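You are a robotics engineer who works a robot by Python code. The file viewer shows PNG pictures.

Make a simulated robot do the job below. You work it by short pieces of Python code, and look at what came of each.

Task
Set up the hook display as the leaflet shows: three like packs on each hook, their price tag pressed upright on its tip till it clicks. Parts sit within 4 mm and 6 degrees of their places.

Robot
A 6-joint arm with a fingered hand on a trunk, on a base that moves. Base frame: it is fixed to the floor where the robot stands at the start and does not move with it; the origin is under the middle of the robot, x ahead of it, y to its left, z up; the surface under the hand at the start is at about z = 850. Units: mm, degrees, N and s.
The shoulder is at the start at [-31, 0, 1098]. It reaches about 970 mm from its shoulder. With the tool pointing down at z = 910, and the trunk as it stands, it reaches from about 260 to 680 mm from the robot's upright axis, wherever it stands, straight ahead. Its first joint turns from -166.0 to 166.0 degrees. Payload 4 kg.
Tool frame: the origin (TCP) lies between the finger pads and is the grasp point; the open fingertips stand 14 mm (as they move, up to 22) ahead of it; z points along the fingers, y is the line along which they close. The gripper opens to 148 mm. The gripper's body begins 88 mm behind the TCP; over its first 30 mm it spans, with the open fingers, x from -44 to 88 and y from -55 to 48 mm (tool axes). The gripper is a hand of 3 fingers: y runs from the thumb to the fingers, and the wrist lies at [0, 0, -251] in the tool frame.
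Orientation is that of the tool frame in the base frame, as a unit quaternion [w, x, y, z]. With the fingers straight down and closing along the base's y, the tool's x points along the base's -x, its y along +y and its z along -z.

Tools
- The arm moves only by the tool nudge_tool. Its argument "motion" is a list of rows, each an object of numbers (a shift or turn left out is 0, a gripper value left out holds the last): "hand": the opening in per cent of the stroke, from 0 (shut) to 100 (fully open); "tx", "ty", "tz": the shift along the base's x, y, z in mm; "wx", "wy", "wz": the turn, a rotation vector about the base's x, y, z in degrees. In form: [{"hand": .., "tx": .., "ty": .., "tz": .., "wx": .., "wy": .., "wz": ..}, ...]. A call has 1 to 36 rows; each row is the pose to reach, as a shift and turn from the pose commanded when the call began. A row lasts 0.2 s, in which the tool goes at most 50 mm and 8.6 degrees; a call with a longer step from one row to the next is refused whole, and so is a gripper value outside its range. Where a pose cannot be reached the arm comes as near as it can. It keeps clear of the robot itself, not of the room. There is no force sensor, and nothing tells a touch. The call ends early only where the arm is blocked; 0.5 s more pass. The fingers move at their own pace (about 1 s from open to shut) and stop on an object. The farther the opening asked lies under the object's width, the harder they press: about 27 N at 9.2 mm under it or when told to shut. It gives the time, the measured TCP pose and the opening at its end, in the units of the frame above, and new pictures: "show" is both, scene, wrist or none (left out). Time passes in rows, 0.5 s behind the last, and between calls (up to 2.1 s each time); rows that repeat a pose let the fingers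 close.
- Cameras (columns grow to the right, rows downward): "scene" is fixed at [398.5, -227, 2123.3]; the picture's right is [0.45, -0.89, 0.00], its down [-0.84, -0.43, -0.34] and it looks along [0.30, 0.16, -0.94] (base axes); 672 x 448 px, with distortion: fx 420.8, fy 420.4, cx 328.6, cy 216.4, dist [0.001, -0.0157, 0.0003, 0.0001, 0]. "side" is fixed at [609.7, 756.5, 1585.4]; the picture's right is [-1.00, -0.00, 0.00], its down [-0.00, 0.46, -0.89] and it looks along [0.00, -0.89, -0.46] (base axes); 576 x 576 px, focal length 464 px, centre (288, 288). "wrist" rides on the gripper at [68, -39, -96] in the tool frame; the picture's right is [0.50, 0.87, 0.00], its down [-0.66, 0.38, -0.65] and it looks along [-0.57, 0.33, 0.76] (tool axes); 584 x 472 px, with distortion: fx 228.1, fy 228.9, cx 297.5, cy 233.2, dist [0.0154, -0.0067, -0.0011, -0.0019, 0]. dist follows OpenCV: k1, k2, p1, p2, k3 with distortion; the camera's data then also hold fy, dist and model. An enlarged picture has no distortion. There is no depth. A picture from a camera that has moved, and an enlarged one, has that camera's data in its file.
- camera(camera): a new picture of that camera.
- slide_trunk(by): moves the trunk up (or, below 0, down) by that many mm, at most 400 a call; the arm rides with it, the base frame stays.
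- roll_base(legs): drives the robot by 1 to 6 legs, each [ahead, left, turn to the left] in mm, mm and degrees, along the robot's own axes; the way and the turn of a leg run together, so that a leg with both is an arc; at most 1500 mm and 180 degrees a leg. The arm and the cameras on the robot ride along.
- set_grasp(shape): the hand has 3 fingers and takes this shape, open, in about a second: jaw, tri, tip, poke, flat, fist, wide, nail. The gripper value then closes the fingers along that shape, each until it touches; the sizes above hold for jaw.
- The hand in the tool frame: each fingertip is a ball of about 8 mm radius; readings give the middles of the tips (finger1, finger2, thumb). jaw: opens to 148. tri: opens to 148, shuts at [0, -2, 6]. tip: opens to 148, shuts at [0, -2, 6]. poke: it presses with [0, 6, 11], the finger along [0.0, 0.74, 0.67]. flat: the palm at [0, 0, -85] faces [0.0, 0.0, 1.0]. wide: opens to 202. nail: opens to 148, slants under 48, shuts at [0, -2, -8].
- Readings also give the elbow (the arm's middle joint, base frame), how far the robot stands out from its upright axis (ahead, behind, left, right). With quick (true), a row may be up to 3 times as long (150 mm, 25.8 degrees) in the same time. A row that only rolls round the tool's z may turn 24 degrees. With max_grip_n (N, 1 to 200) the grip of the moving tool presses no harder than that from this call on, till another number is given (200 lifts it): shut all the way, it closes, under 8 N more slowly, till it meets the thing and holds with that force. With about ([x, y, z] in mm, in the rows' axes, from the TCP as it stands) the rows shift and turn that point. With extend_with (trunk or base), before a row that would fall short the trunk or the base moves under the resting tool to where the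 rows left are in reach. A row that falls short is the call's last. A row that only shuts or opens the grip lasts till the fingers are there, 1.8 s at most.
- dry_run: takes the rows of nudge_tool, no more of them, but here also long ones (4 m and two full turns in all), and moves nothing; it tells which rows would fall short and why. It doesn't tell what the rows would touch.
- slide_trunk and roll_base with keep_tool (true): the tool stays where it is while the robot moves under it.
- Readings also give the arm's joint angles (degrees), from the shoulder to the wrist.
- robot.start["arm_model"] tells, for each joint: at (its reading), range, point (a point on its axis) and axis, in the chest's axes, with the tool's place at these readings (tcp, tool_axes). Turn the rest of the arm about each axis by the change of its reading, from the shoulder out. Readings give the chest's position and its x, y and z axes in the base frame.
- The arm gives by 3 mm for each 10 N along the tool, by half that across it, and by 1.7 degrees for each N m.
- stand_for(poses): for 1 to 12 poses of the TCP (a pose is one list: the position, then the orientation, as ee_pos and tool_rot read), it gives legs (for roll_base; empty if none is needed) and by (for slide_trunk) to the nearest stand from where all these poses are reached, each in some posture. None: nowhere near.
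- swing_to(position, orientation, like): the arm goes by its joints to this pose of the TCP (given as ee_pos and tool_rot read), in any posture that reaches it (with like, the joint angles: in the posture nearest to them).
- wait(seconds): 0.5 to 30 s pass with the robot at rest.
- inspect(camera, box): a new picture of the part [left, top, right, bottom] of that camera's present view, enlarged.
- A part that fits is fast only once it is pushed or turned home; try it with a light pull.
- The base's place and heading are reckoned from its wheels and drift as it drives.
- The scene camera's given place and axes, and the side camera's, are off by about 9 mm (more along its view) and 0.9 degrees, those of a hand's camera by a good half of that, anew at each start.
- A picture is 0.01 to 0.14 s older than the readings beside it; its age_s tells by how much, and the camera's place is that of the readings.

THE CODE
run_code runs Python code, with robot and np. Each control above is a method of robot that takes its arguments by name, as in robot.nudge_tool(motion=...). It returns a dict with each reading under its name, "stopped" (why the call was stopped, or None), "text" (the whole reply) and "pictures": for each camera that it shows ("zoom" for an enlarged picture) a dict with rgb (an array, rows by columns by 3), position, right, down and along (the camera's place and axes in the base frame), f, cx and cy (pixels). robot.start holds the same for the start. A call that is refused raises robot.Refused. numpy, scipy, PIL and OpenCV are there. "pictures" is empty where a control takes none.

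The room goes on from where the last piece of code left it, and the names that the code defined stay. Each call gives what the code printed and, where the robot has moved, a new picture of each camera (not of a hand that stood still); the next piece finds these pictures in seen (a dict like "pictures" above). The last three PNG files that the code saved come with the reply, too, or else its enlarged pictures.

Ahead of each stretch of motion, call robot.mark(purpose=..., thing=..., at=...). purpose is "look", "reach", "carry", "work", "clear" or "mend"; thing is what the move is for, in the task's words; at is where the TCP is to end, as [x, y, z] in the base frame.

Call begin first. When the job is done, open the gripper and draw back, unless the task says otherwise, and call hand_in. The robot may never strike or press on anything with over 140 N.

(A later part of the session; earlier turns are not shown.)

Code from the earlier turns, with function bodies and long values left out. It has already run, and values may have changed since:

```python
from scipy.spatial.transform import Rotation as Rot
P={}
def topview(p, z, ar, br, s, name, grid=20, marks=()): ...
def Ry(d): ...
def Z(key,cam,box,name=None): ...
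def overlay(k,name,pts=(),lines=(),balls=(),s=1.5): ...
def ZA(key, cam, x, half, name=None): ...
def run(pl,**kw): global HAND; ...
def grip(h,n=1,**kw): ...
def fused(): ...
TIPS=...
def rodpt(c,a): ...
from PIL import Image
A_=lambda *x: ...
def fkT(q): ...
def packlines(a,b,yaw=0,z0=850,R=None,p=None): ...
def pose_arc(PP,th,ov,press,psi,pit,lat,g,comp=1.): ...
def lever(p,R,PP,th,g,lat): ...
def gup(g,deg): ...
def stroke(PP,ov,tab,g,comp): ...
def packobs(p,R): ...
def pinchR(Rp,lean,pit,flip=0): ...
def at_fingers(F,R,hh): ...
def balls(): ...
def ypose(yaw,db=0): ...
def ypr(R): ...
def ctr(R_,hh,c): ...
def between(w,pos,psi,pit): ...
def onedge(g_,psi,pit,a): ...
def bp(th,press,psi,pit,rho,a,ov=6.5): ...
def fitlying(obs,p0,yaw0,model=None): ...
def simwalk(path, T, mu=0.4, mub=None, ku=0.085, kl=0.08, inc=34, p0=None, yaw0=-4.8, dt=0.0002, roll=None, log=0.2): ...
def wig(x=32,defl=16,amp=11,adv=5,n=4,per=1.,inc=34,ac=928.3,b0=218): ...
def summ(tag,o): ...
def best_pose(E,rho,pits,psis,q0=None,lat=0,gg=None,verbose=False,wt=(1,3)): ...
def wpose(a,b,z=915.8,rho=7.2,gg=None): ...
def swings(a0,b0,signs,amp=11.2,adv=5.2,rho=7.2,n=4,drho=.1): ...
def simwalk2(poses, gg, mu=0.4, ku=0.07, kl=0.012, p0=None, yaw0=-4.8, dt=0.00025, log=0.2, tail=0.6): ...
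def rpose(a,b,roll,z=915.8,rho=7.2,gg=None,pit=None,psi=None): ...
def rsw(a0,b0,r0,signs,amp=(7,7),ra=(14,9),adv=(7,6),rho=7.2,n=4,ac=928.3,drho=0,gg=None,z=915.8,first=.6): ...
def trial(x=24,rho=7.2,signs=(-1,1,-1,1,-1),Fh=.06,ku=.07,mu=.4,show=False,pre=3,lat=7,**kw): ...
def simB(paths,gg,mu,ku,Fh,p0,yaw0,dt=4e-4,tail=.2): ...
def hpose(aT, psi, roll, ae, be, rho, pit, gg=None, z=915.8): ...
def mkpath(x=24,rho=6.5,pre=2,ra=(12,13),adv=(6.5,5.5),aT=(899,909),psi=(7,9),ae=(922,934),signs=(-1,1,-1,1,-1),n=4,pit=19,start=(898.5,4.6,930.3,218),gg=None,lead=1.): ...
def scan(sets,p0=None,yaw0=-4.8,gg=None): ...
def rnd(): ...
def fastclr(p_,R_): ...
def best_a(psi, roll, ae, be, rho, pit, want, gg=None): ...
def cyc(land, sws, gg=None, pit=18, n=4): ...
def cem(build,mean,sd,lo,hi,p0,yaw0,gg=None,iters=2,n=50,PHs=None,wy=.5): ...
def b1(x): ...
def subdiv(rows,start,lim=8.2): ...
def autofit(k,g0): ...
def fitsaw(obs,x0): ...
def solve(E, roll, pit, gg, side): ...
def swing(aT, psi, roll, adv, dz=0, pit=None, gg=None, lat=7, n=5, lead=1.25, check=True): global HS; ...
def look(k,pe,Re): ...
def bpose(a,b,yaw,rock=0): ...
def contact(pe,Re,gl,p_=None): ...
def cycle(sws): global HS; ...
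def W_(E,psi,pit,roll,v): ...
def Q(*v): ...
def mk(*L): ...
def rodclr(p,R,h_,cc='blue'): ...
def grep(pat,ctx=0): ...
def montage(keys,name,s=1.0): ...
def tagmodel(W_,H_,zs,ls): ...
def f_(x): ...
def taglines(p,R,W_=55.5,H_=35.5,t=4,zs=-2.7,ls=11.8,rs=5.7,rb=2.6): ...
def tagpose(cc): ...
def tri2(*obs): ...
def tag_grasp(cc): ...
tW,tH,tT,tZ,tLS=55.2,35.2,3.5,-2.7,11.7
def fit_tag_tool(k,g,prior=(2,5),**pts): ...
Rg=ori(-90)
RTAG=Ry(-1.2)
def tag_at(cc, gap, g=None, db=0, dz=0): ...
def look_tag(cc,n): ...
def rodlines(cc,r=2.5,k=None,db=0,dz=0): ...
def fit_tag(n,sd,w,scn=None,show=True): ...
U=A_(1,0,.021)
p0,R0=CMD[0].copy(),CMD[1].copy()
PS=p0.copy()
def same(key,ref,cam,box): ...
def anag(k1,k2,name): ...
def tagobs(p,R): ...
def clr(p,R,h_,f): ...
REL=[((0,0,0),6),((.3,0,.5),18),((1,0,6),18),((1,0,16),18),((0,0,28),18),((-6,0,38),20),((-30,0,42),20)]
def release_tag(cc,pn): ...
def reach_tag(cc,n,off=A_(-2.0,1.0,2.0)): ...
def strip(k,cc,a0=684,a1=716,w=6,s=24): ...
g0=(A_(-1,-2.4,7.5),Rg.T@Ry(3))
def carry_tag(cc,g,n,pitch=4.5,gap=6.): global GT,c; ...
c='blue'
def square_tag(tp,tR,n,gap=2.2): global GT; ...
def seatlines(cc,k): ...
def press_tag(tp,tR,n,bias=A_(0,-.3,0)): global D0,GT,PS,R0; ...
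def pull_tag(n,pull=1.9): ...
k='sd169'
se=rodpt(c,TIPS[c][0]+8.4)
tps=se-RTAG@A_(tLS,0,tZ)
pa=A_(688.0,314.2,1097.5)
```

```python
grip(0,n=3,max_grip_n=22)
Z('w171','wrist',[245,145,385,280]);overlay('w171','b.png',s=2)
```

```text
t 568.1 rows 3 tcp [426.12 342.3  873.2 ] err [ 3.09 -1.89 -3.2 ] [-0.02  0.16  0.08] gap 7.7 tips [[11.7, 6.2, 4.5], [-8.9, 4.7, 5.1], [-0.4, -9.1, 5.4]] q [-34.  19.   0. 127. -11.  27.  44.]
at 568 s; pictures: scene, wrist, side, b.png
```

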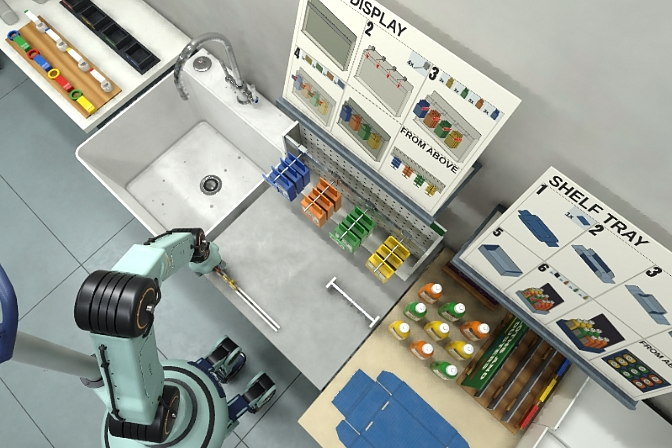

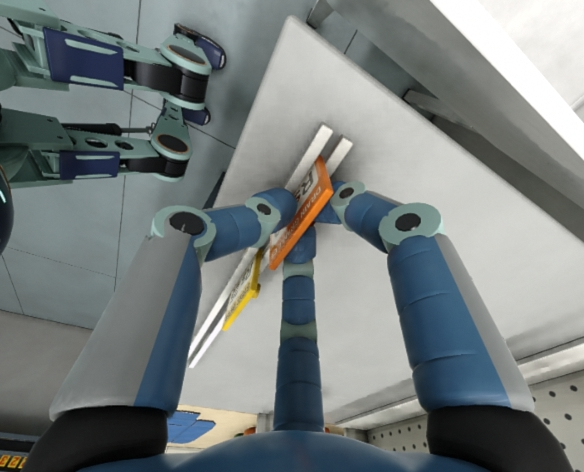

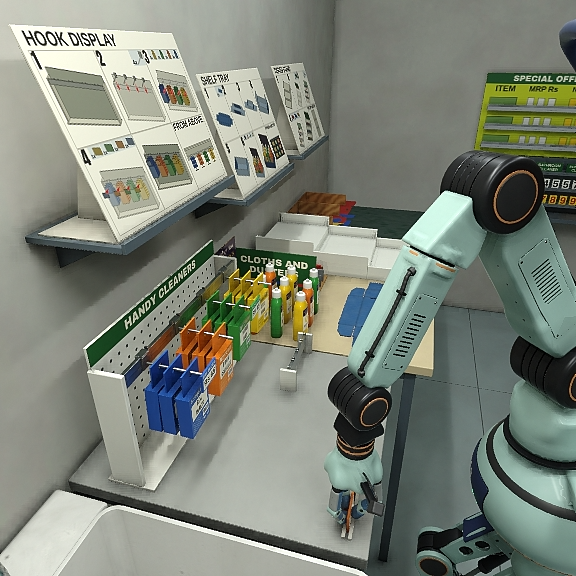

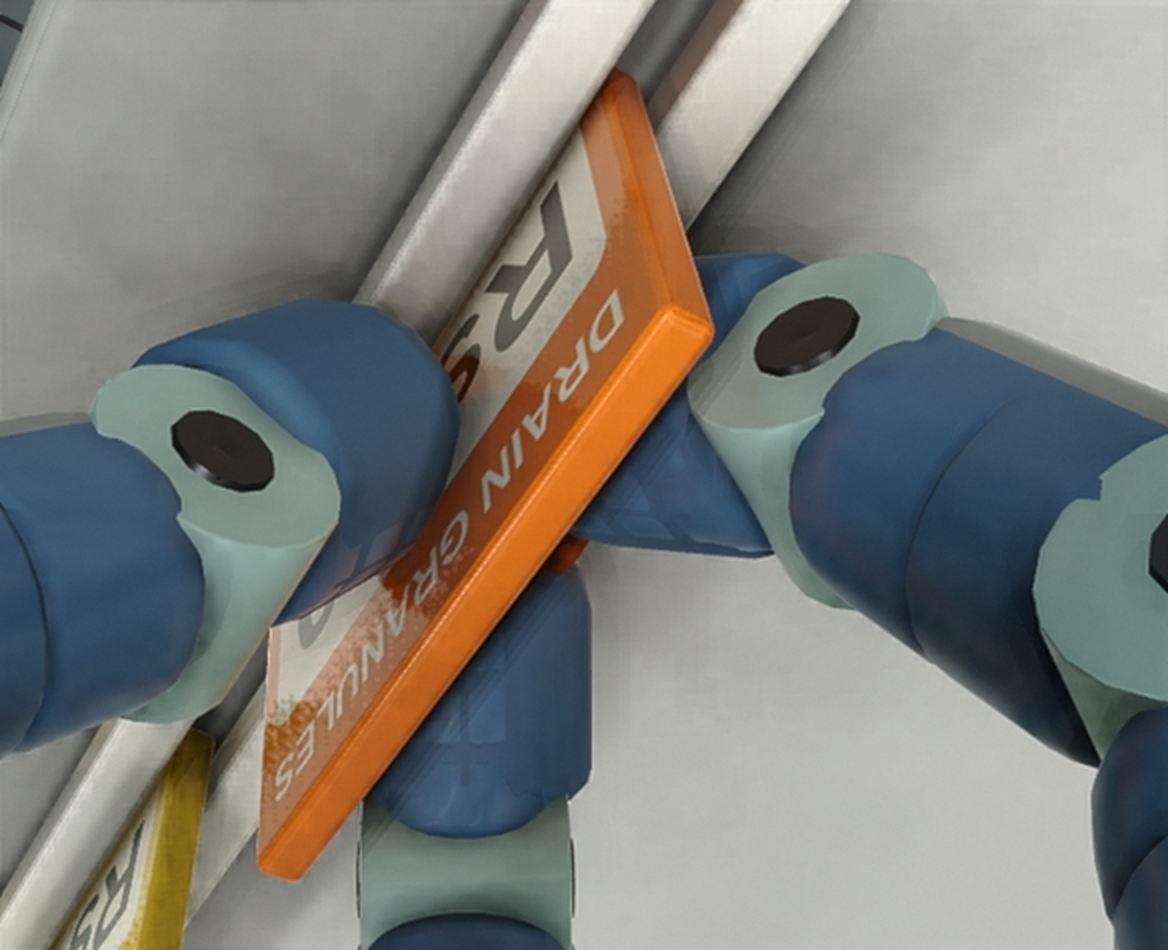

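```python
go_=fit_tag_tool('w171',g0,tFTL=(667,304),tRTL=(715,328),tFTR=(256,865),tRTR=(295,881),tFBL=(609,64));print(np.degrees(Rot.from_matrix(Rg@go_[1]).as_rotvec()))
carry_tag('orange',go_,172,pitch=7,gap=5)
```

```text
in hand [ 0.5 -2.8  7.1] dx [ 1.5 -0.4 -0.4 -1.9 -0.5  0.2] rms 0.46 sd [0.2 0.2 0.3 0.4 0.3 0.2]
[-0.45  1.09 -0.19]
t 572.2 rows 18 tcp [ 673.87  193.2  1097.2 ] err [ 1.09 -2.09 -1.18] [-0.1   0.01  0.03] gap 7.8 tips [[10.0, 6.5, 5.2], [-8.9, 4.7, 5.1], [-0.4, -9.1, 5.4]] q [-7. 18.  0. 82. -2. 64.  8.]
read-CMD [ 1.09 -2.09 -1.18] cam-CMD [ 2.41 -2.25 -1.7 ]
w172b 30 [-0.17 -1.09]
shot [-0.34  0.86 -1.64 -0.08  0.02 -0.12] rms 0.8131832439557363
at 572 s; pictures: scene, wrist, side, a.png, b.png, c.png
```

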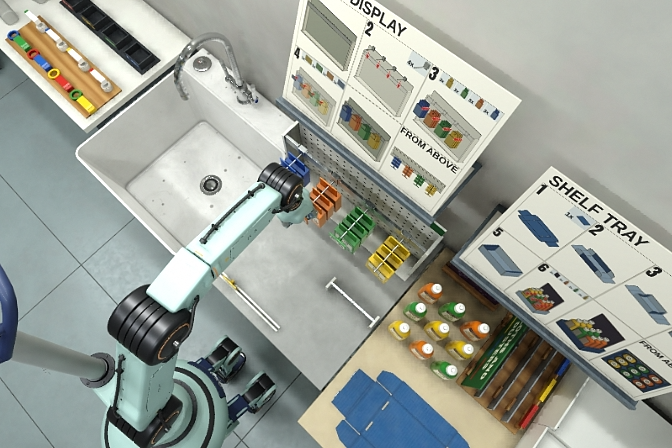

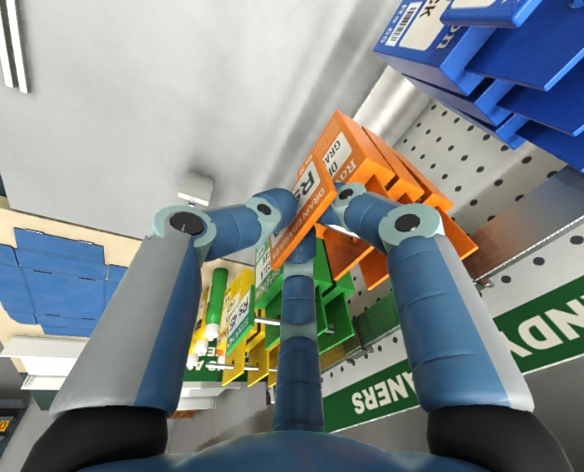

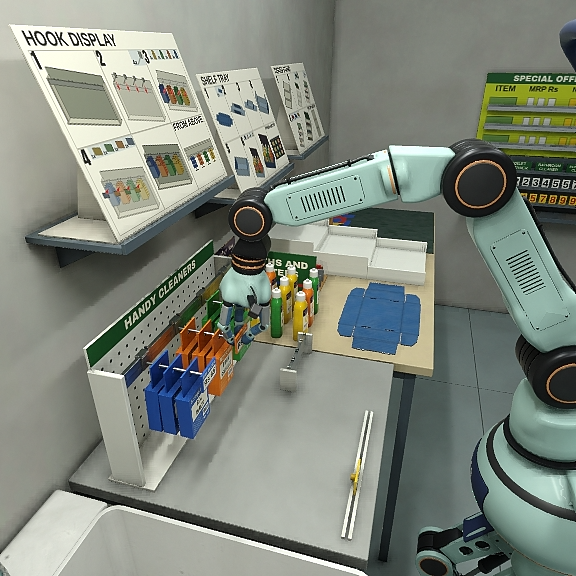

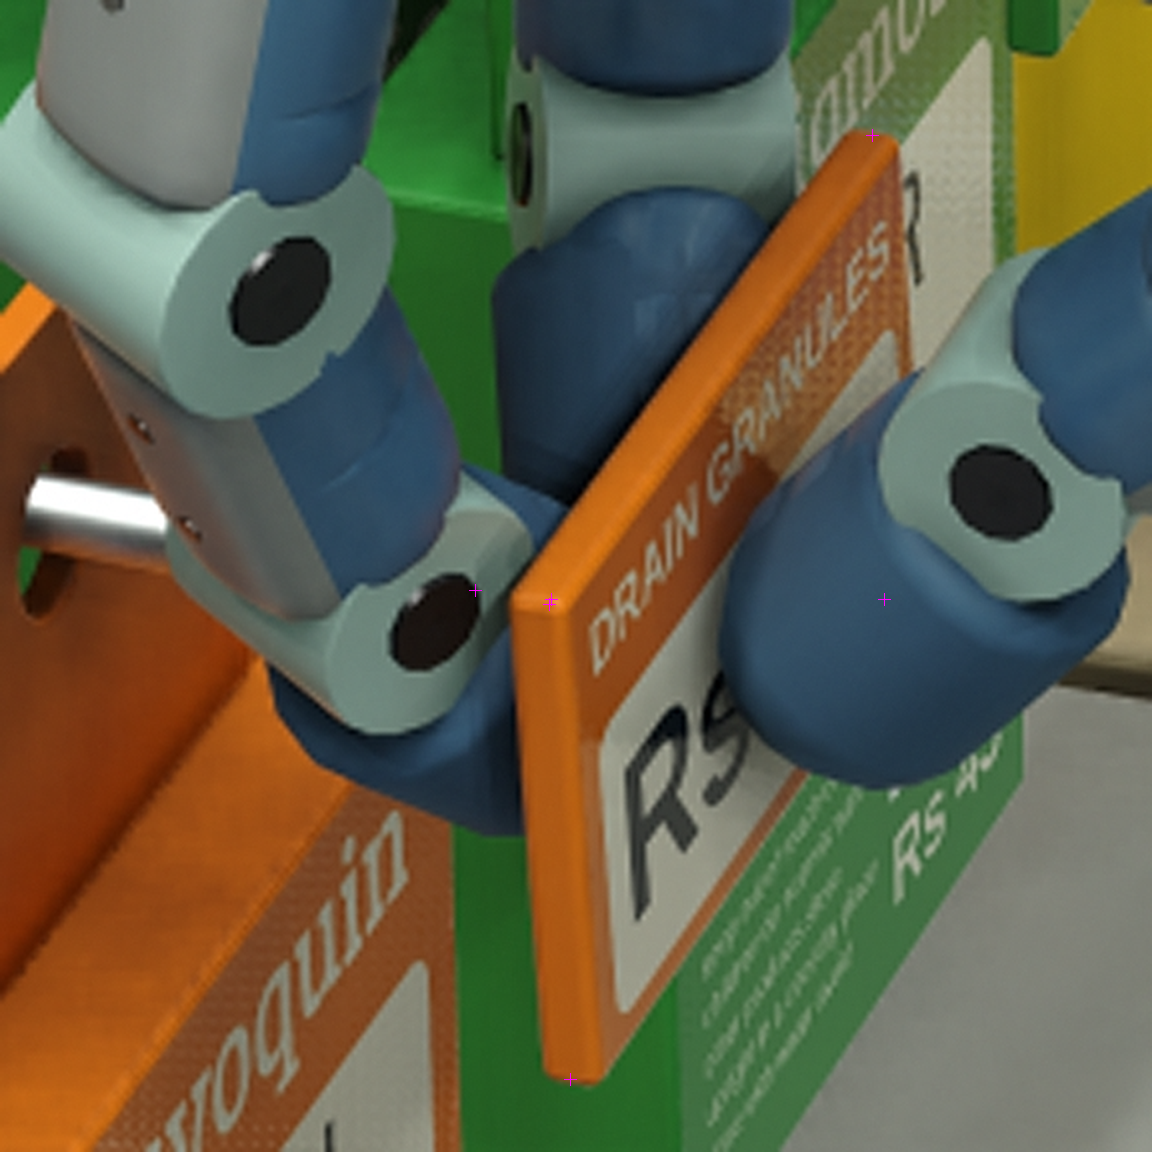

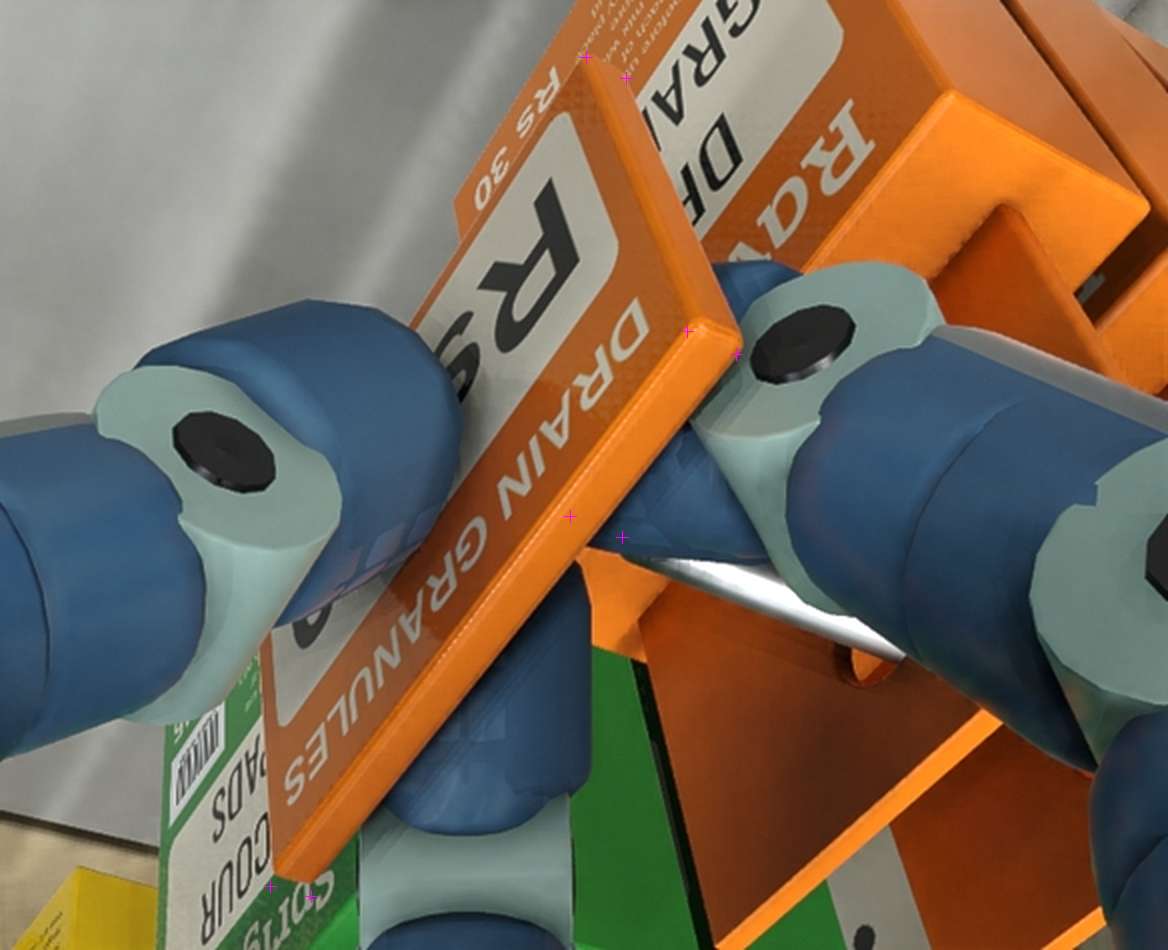

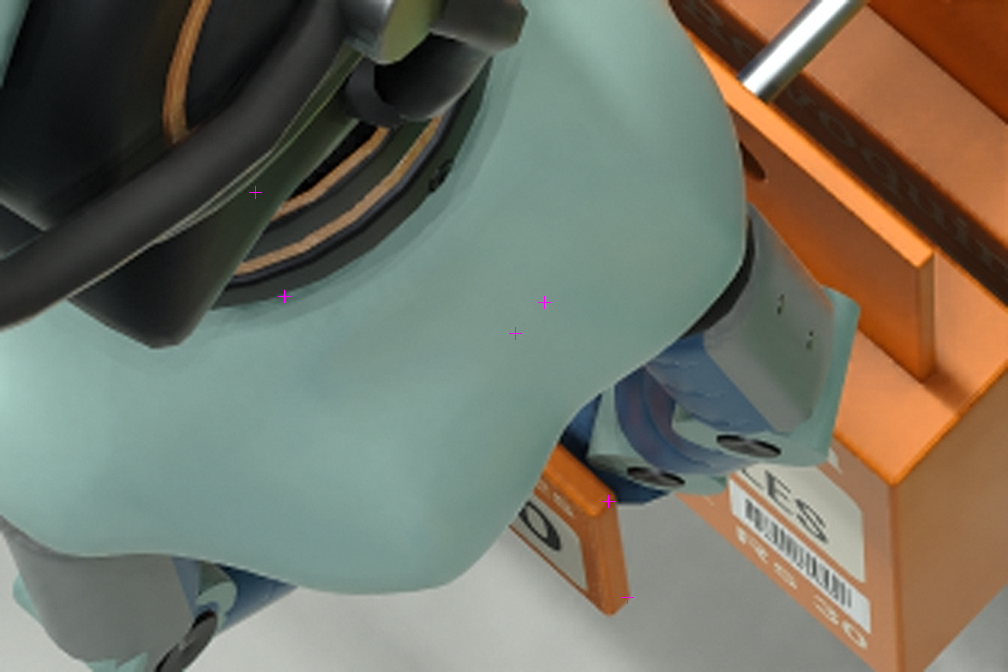

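```python
tp,tR=fit_tag(172,dict(TL=(538,604),TR=(874,135),BL=(572,1081)),dict(FTL=(699,319),RTL=(743,340),FTR=(272,870),RTR=(310,884),FBL=(590,54)),dict(TR=(606,505),FBR=(612,617),RBR=(632,598)))
```

```text
fit [ 672.41  193.31 1090.42] rot [-0.66 -0.02 -1.36] rms 1.1742876626743288 sd [0.09 0.11 0.14 0.23 0.25 0.17]
SE [ 684.11  193.   1087.73] - rod [ 0.   -0.47 -0.54] gap 5.289053962215348
at 572 s; pictures: a.png, b.png, c.png
```

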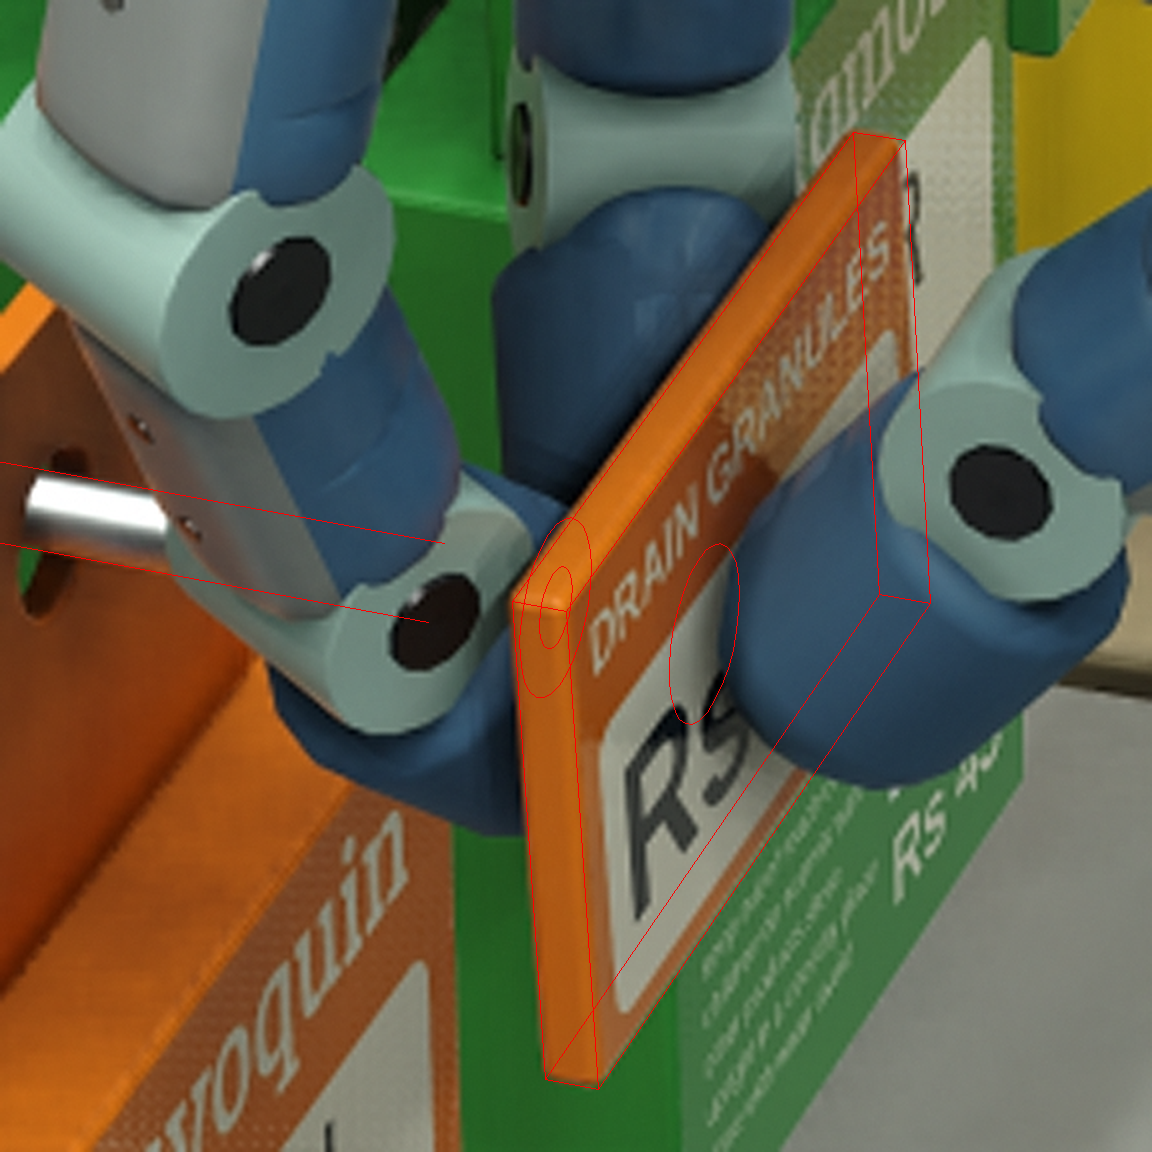

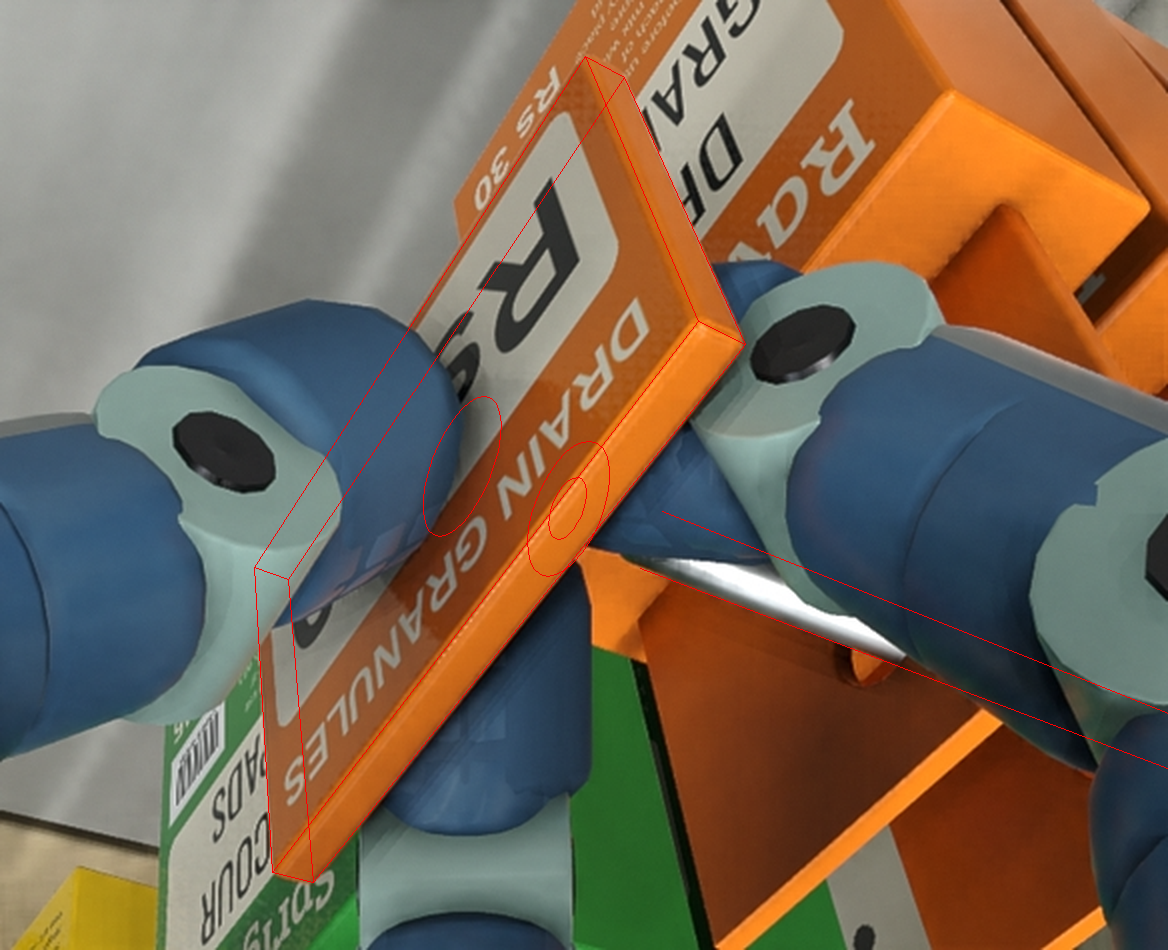

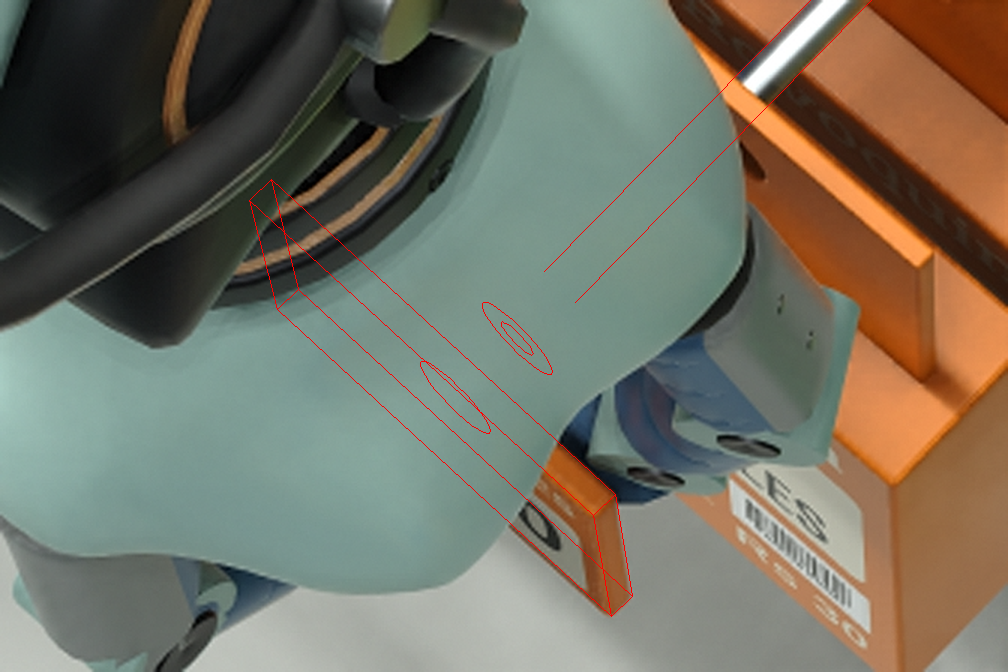

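```python
press_tag(tp,tR,173,bias=A_(0,0,.1))
```

```text
t 574.3 rows 9 tcp [ 690.44  194.63 1098.2 ] err [-1.73 -0.99 -1.06] [0.02 0.35 0.04] gap 8.3 tips [[9.8, 4.7, 5.0], [-8.5, 3.1, 5.1], [0.0, -9.6, 4.3]] q [-7. 20.  0. 77. -2. 66.  8.]
read-CMD [-1.73 -0.99 -1.06] cam-CMD [-1.42 -2.22  0.16]
at 574 s; pictures: scene, wrist, side, a.png, c.png
```

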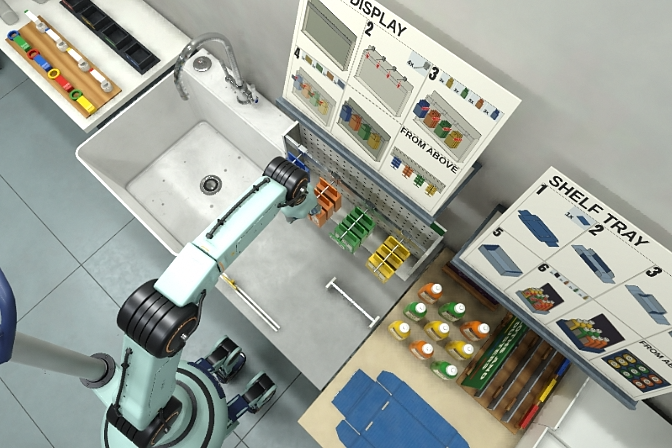

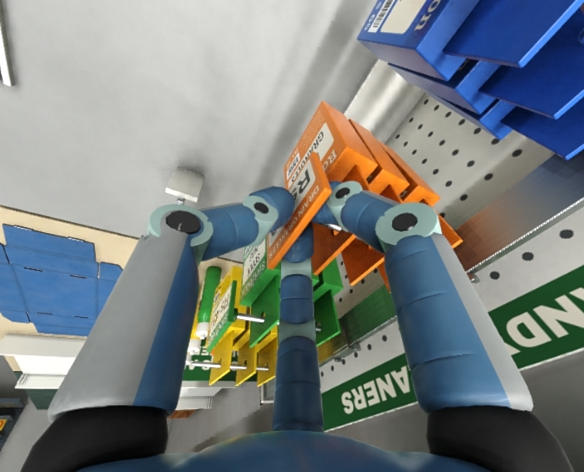

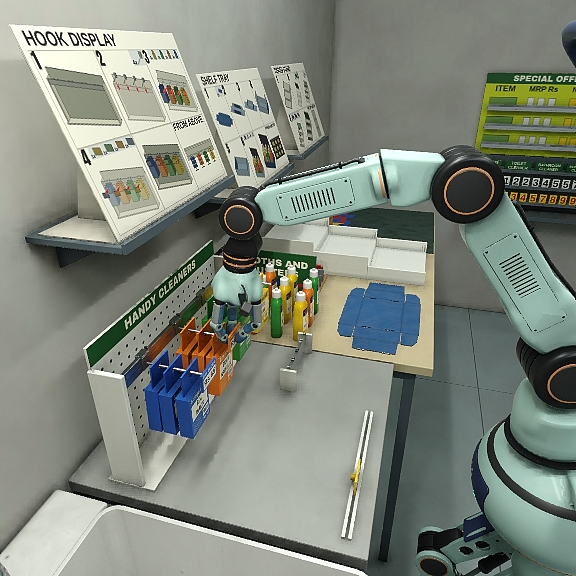

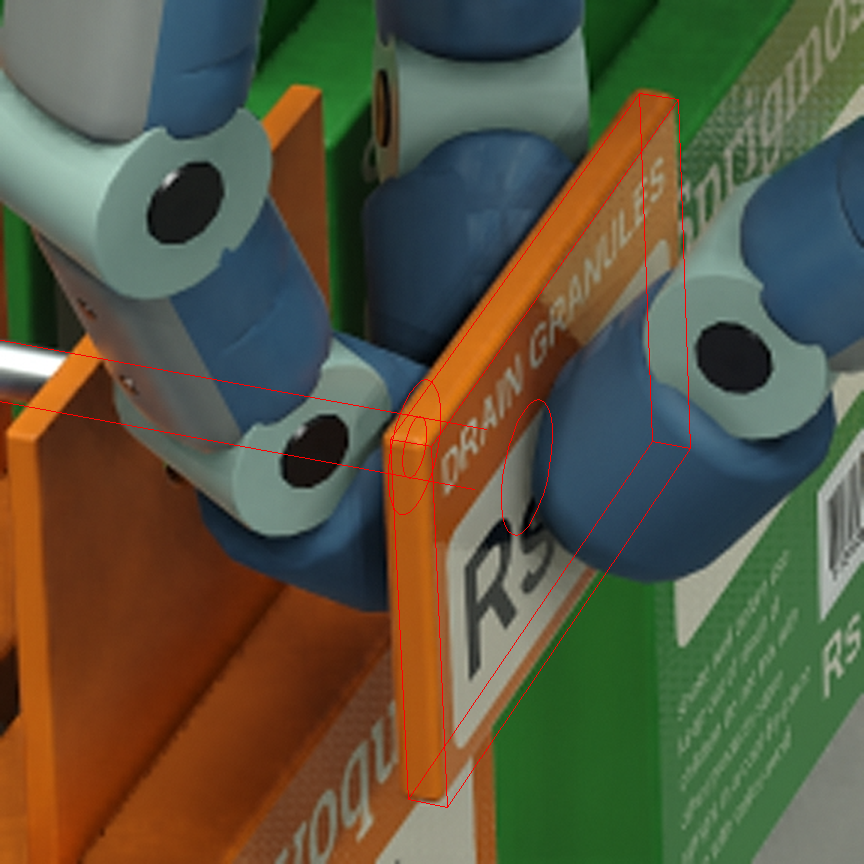

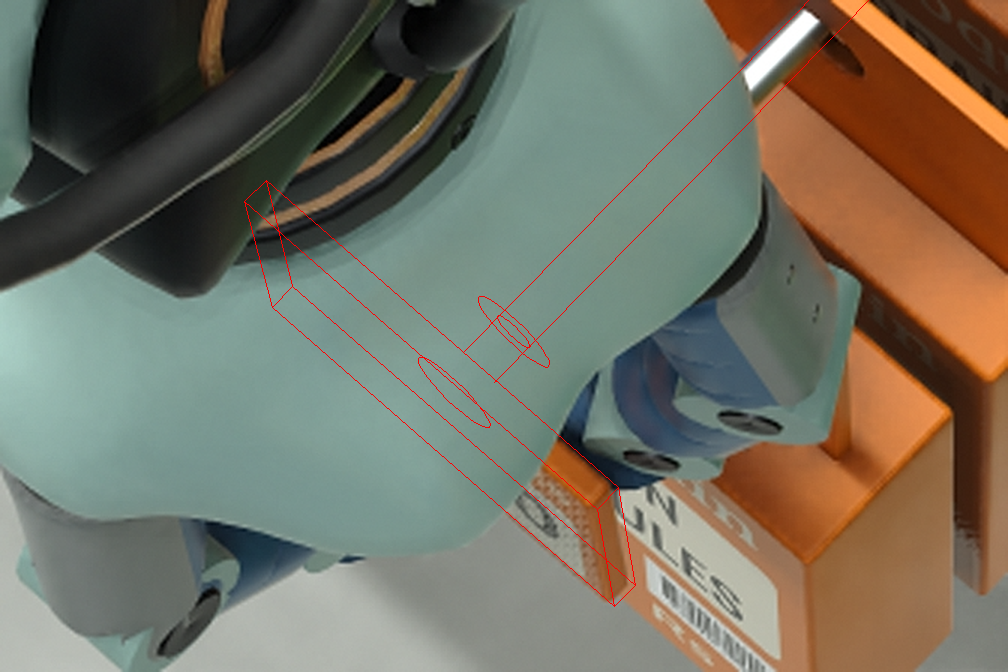

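```python
pull_tag(174,2.7);anag('sd173','sd174','b.png')
```

```text
t 575.3 rows 3 tcp [ 687.59  193.68 1096.9 ] err [ 3.92 -1.94 -2.18] [ 0.01 -0.22  0.04] gap 7.7 tips [[10.0, 5.4, 4.8], [-8.0, 4.9, 4.9], [-0.1, -7.9, 4.1]] q [-7. 19.  0. 79. -2. 64.  8.]
read-CMD [ 3.92 -1.94 -2.18] cam-CMD [ 4.24 -3.   -0.22]
at 575 s; pictures: scene, wrist, side, b.png
```

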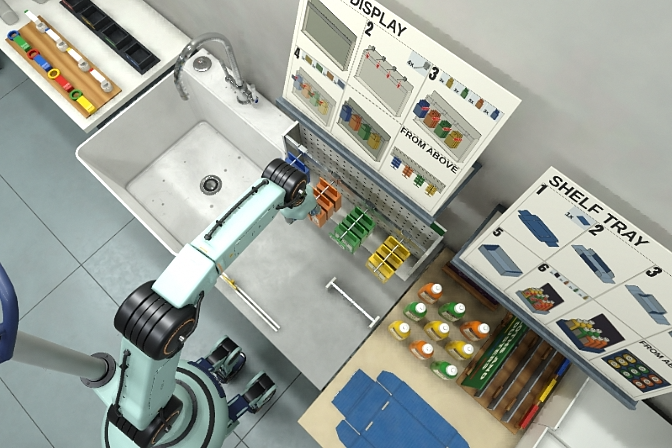

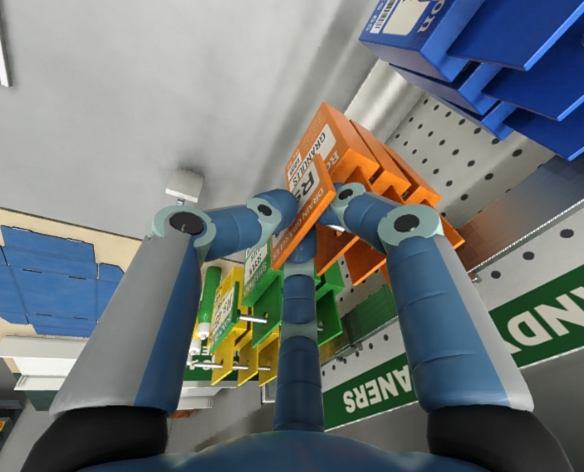

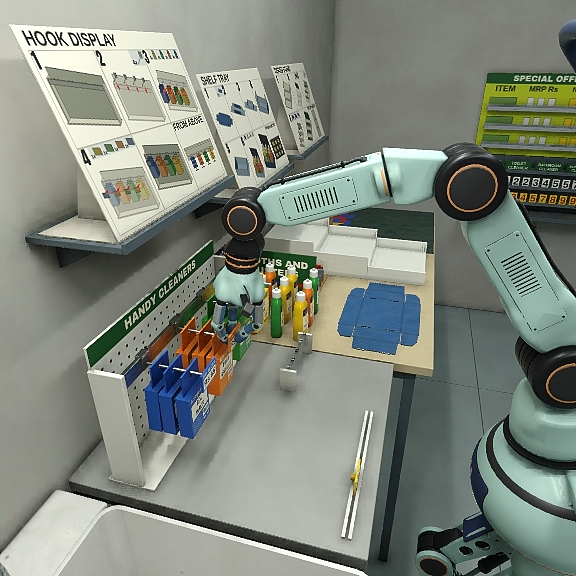

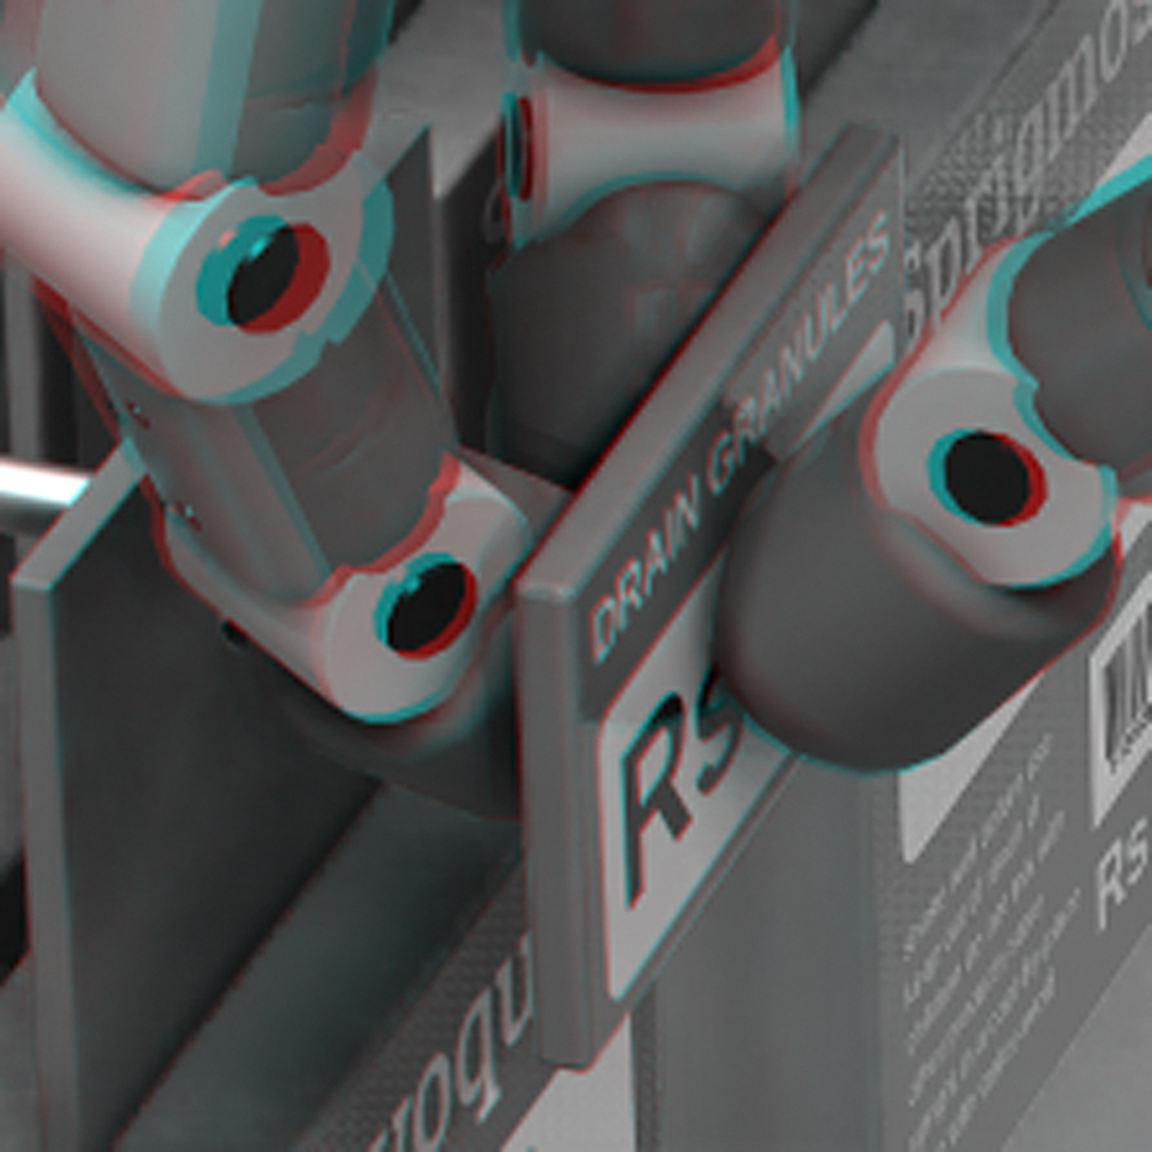

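```python
release_tag('orange',PS+U*(D0-.7))
f=reach_tag('yellow',175,off=A_(-2.2,1.2,2.6))
ims=[]
for cc in ['blue','orange','green','yellow']:
    ZA('fc'+cc,'scene',rodpt(cc,745),72);b=TIPS[cc][1]
    topview(P['fc'+cc],1102.5,(672,826),(b-50,b+50),5,'o.png',grid=10,marks=[(x,b+s*30) for x in (784,753,722) for s in (1,-1)]);ims.append(Image.open('o.png').copy())
m=Image.new('RGB',(sum(i.width for i in ims),ims[0].height));x0=0
for i in ims: m.paste(i,(x0,0));x0+=i.width
m.save('c.png')
Image.open('b.png').save('b.png');Image.open('a.png').save('a.png');m.save('c.png')
```

```text
t 577.5 rows 6 tcp [ 680.06  195.23 1137.7 ] err [ 2.38 -0.39 -1.42] [-0.17 -0.08  0.03] gap 28.2 tips [[20.4, 11.7, 6.5], [-18.9, 11.2, 5.6], [0.0, -23.1, 6.5]] q [-7. 17.  0. 76. -2. 70.  8.]
t 581.4 rows 18 tcp [424.17 264.18 874.  ] err [ 1.15 -0.46 -2.6 ] [-0.16 -0.02  0.08] gap 30.2 tips [[21.4, 11.5, 5.1], [-21.5, 12.6, 5.3], [-0.2, -24.5, 6.4]] q [-23.  15.   0. 134.  -9.  23.  32.]
read-CMD [ 1.15 -0.46 -2.6 ] cam-CMD [ 2.67 -2.08 -1.4 ]
at 581 s; pictures: scene, wrist, side, b.png, a.png, c.png
```

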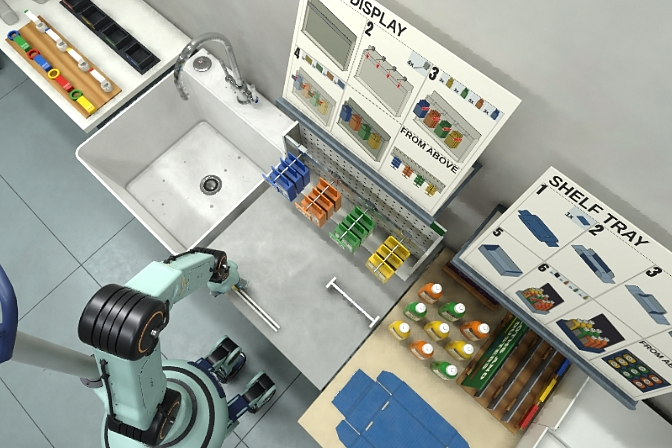

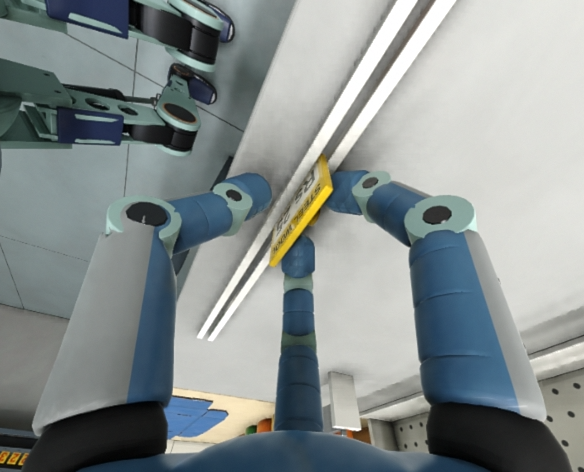

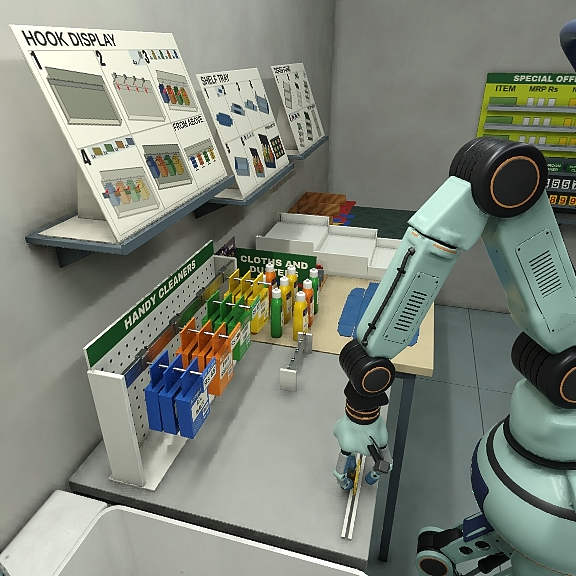

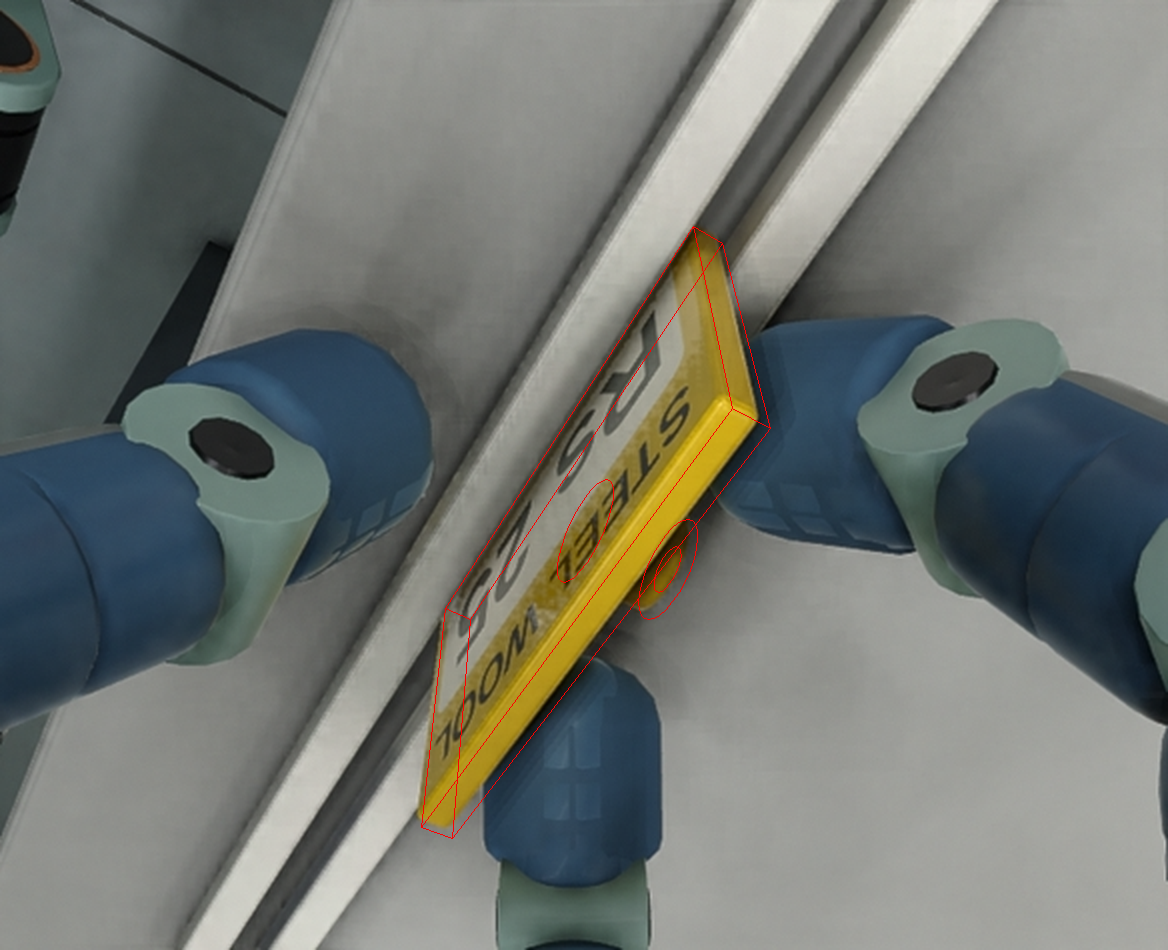

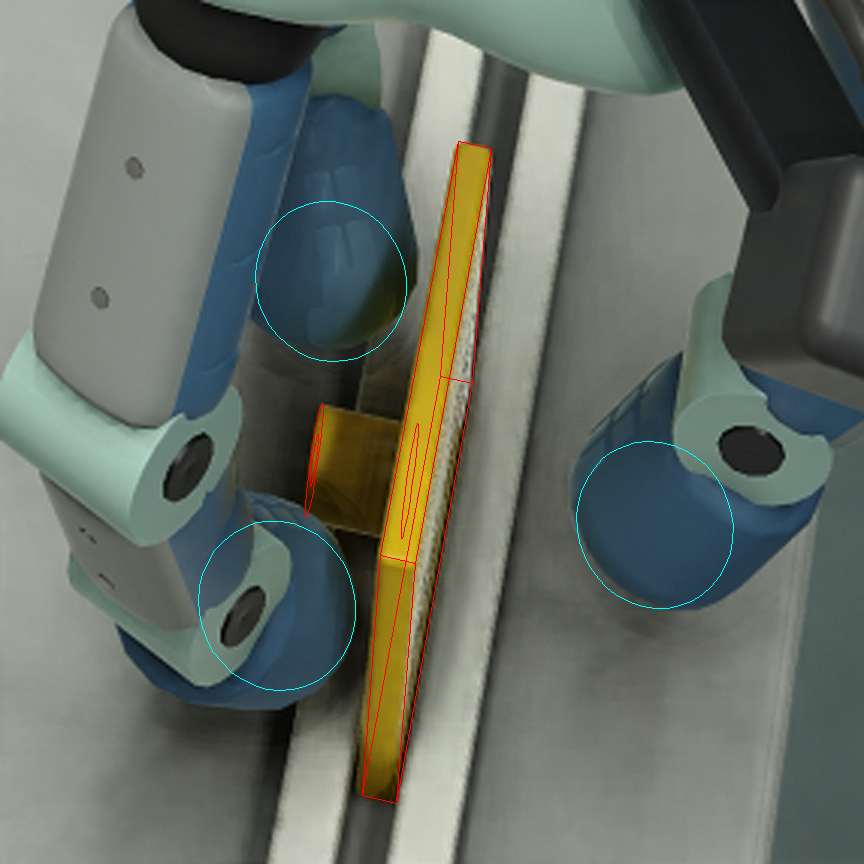

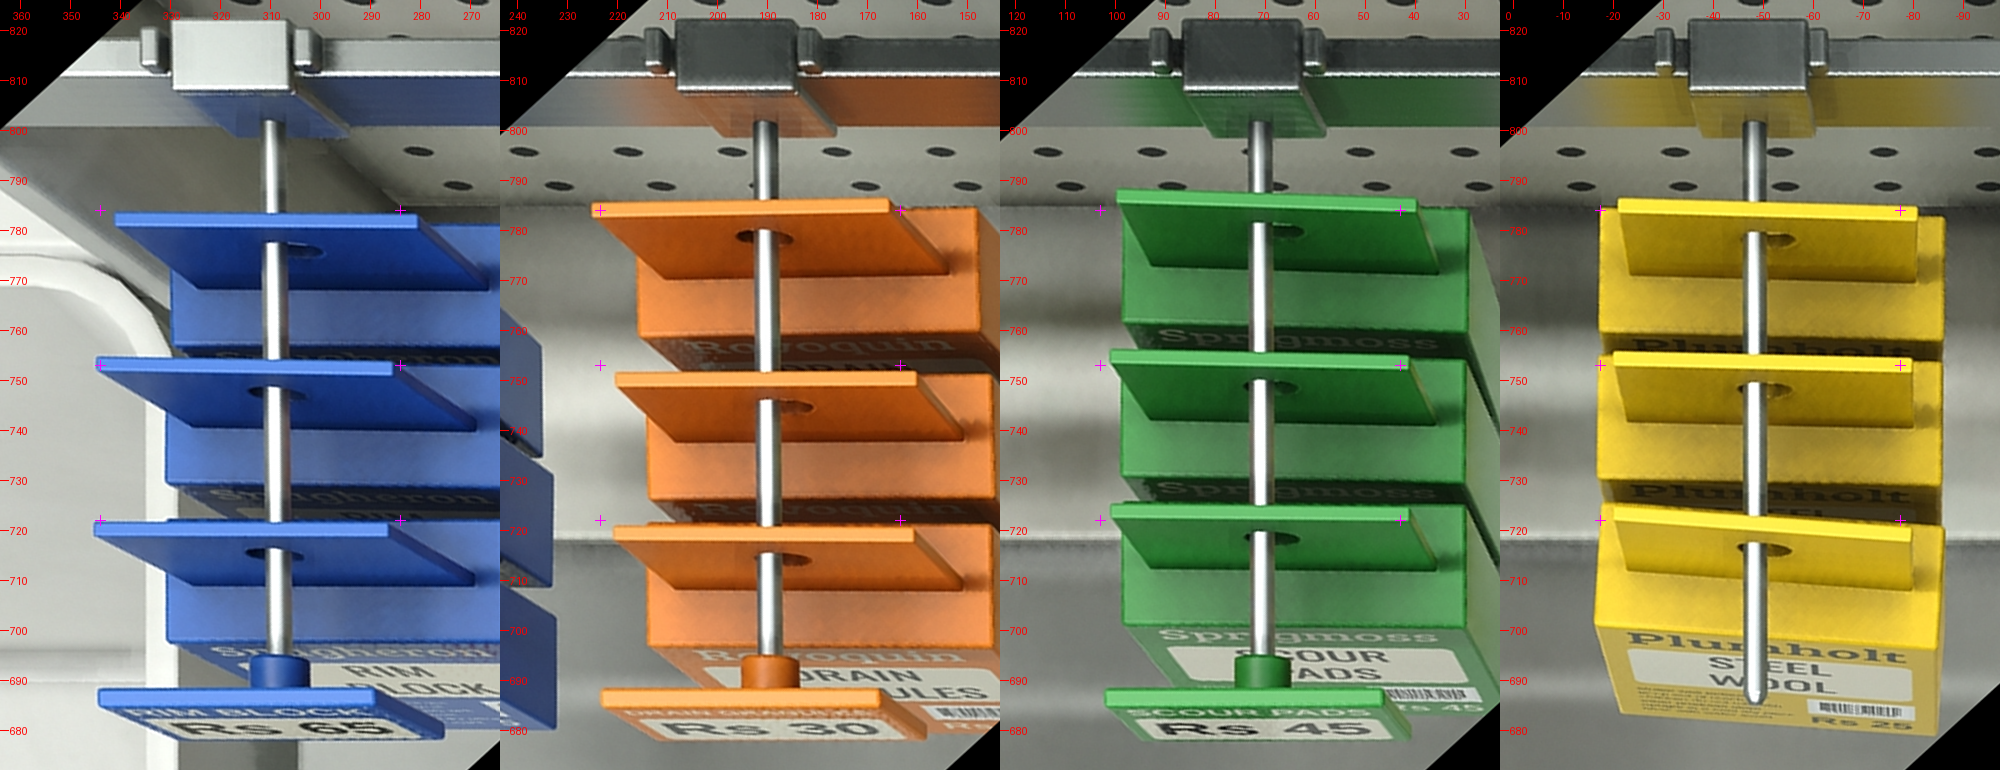

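```python
for cc in ['orange','green','yellow']:
    ZA('pc'+cc,'scene',rodpt(cc,755)+[0,0,-45],72);ZA('ps'+cc,'side',rodpt(cc,755)+[0,0,-30],75)
def pk_overlay(cc,As,name1,name2):
    L=sum([packlines(0,0,0,R=Ry(-1.2),p=rodpt(cc,a)+[0,0,-3.1]) for a in As],[])
    overlay('pc'+cc,name1,s=2);overlay('ps'+cc,name2,s=2)
pk_overlay('green',[786.3,754.4,723.7],'a.png','b.png')
```

```text
at 581 s; pictures: a.png, b.png
```

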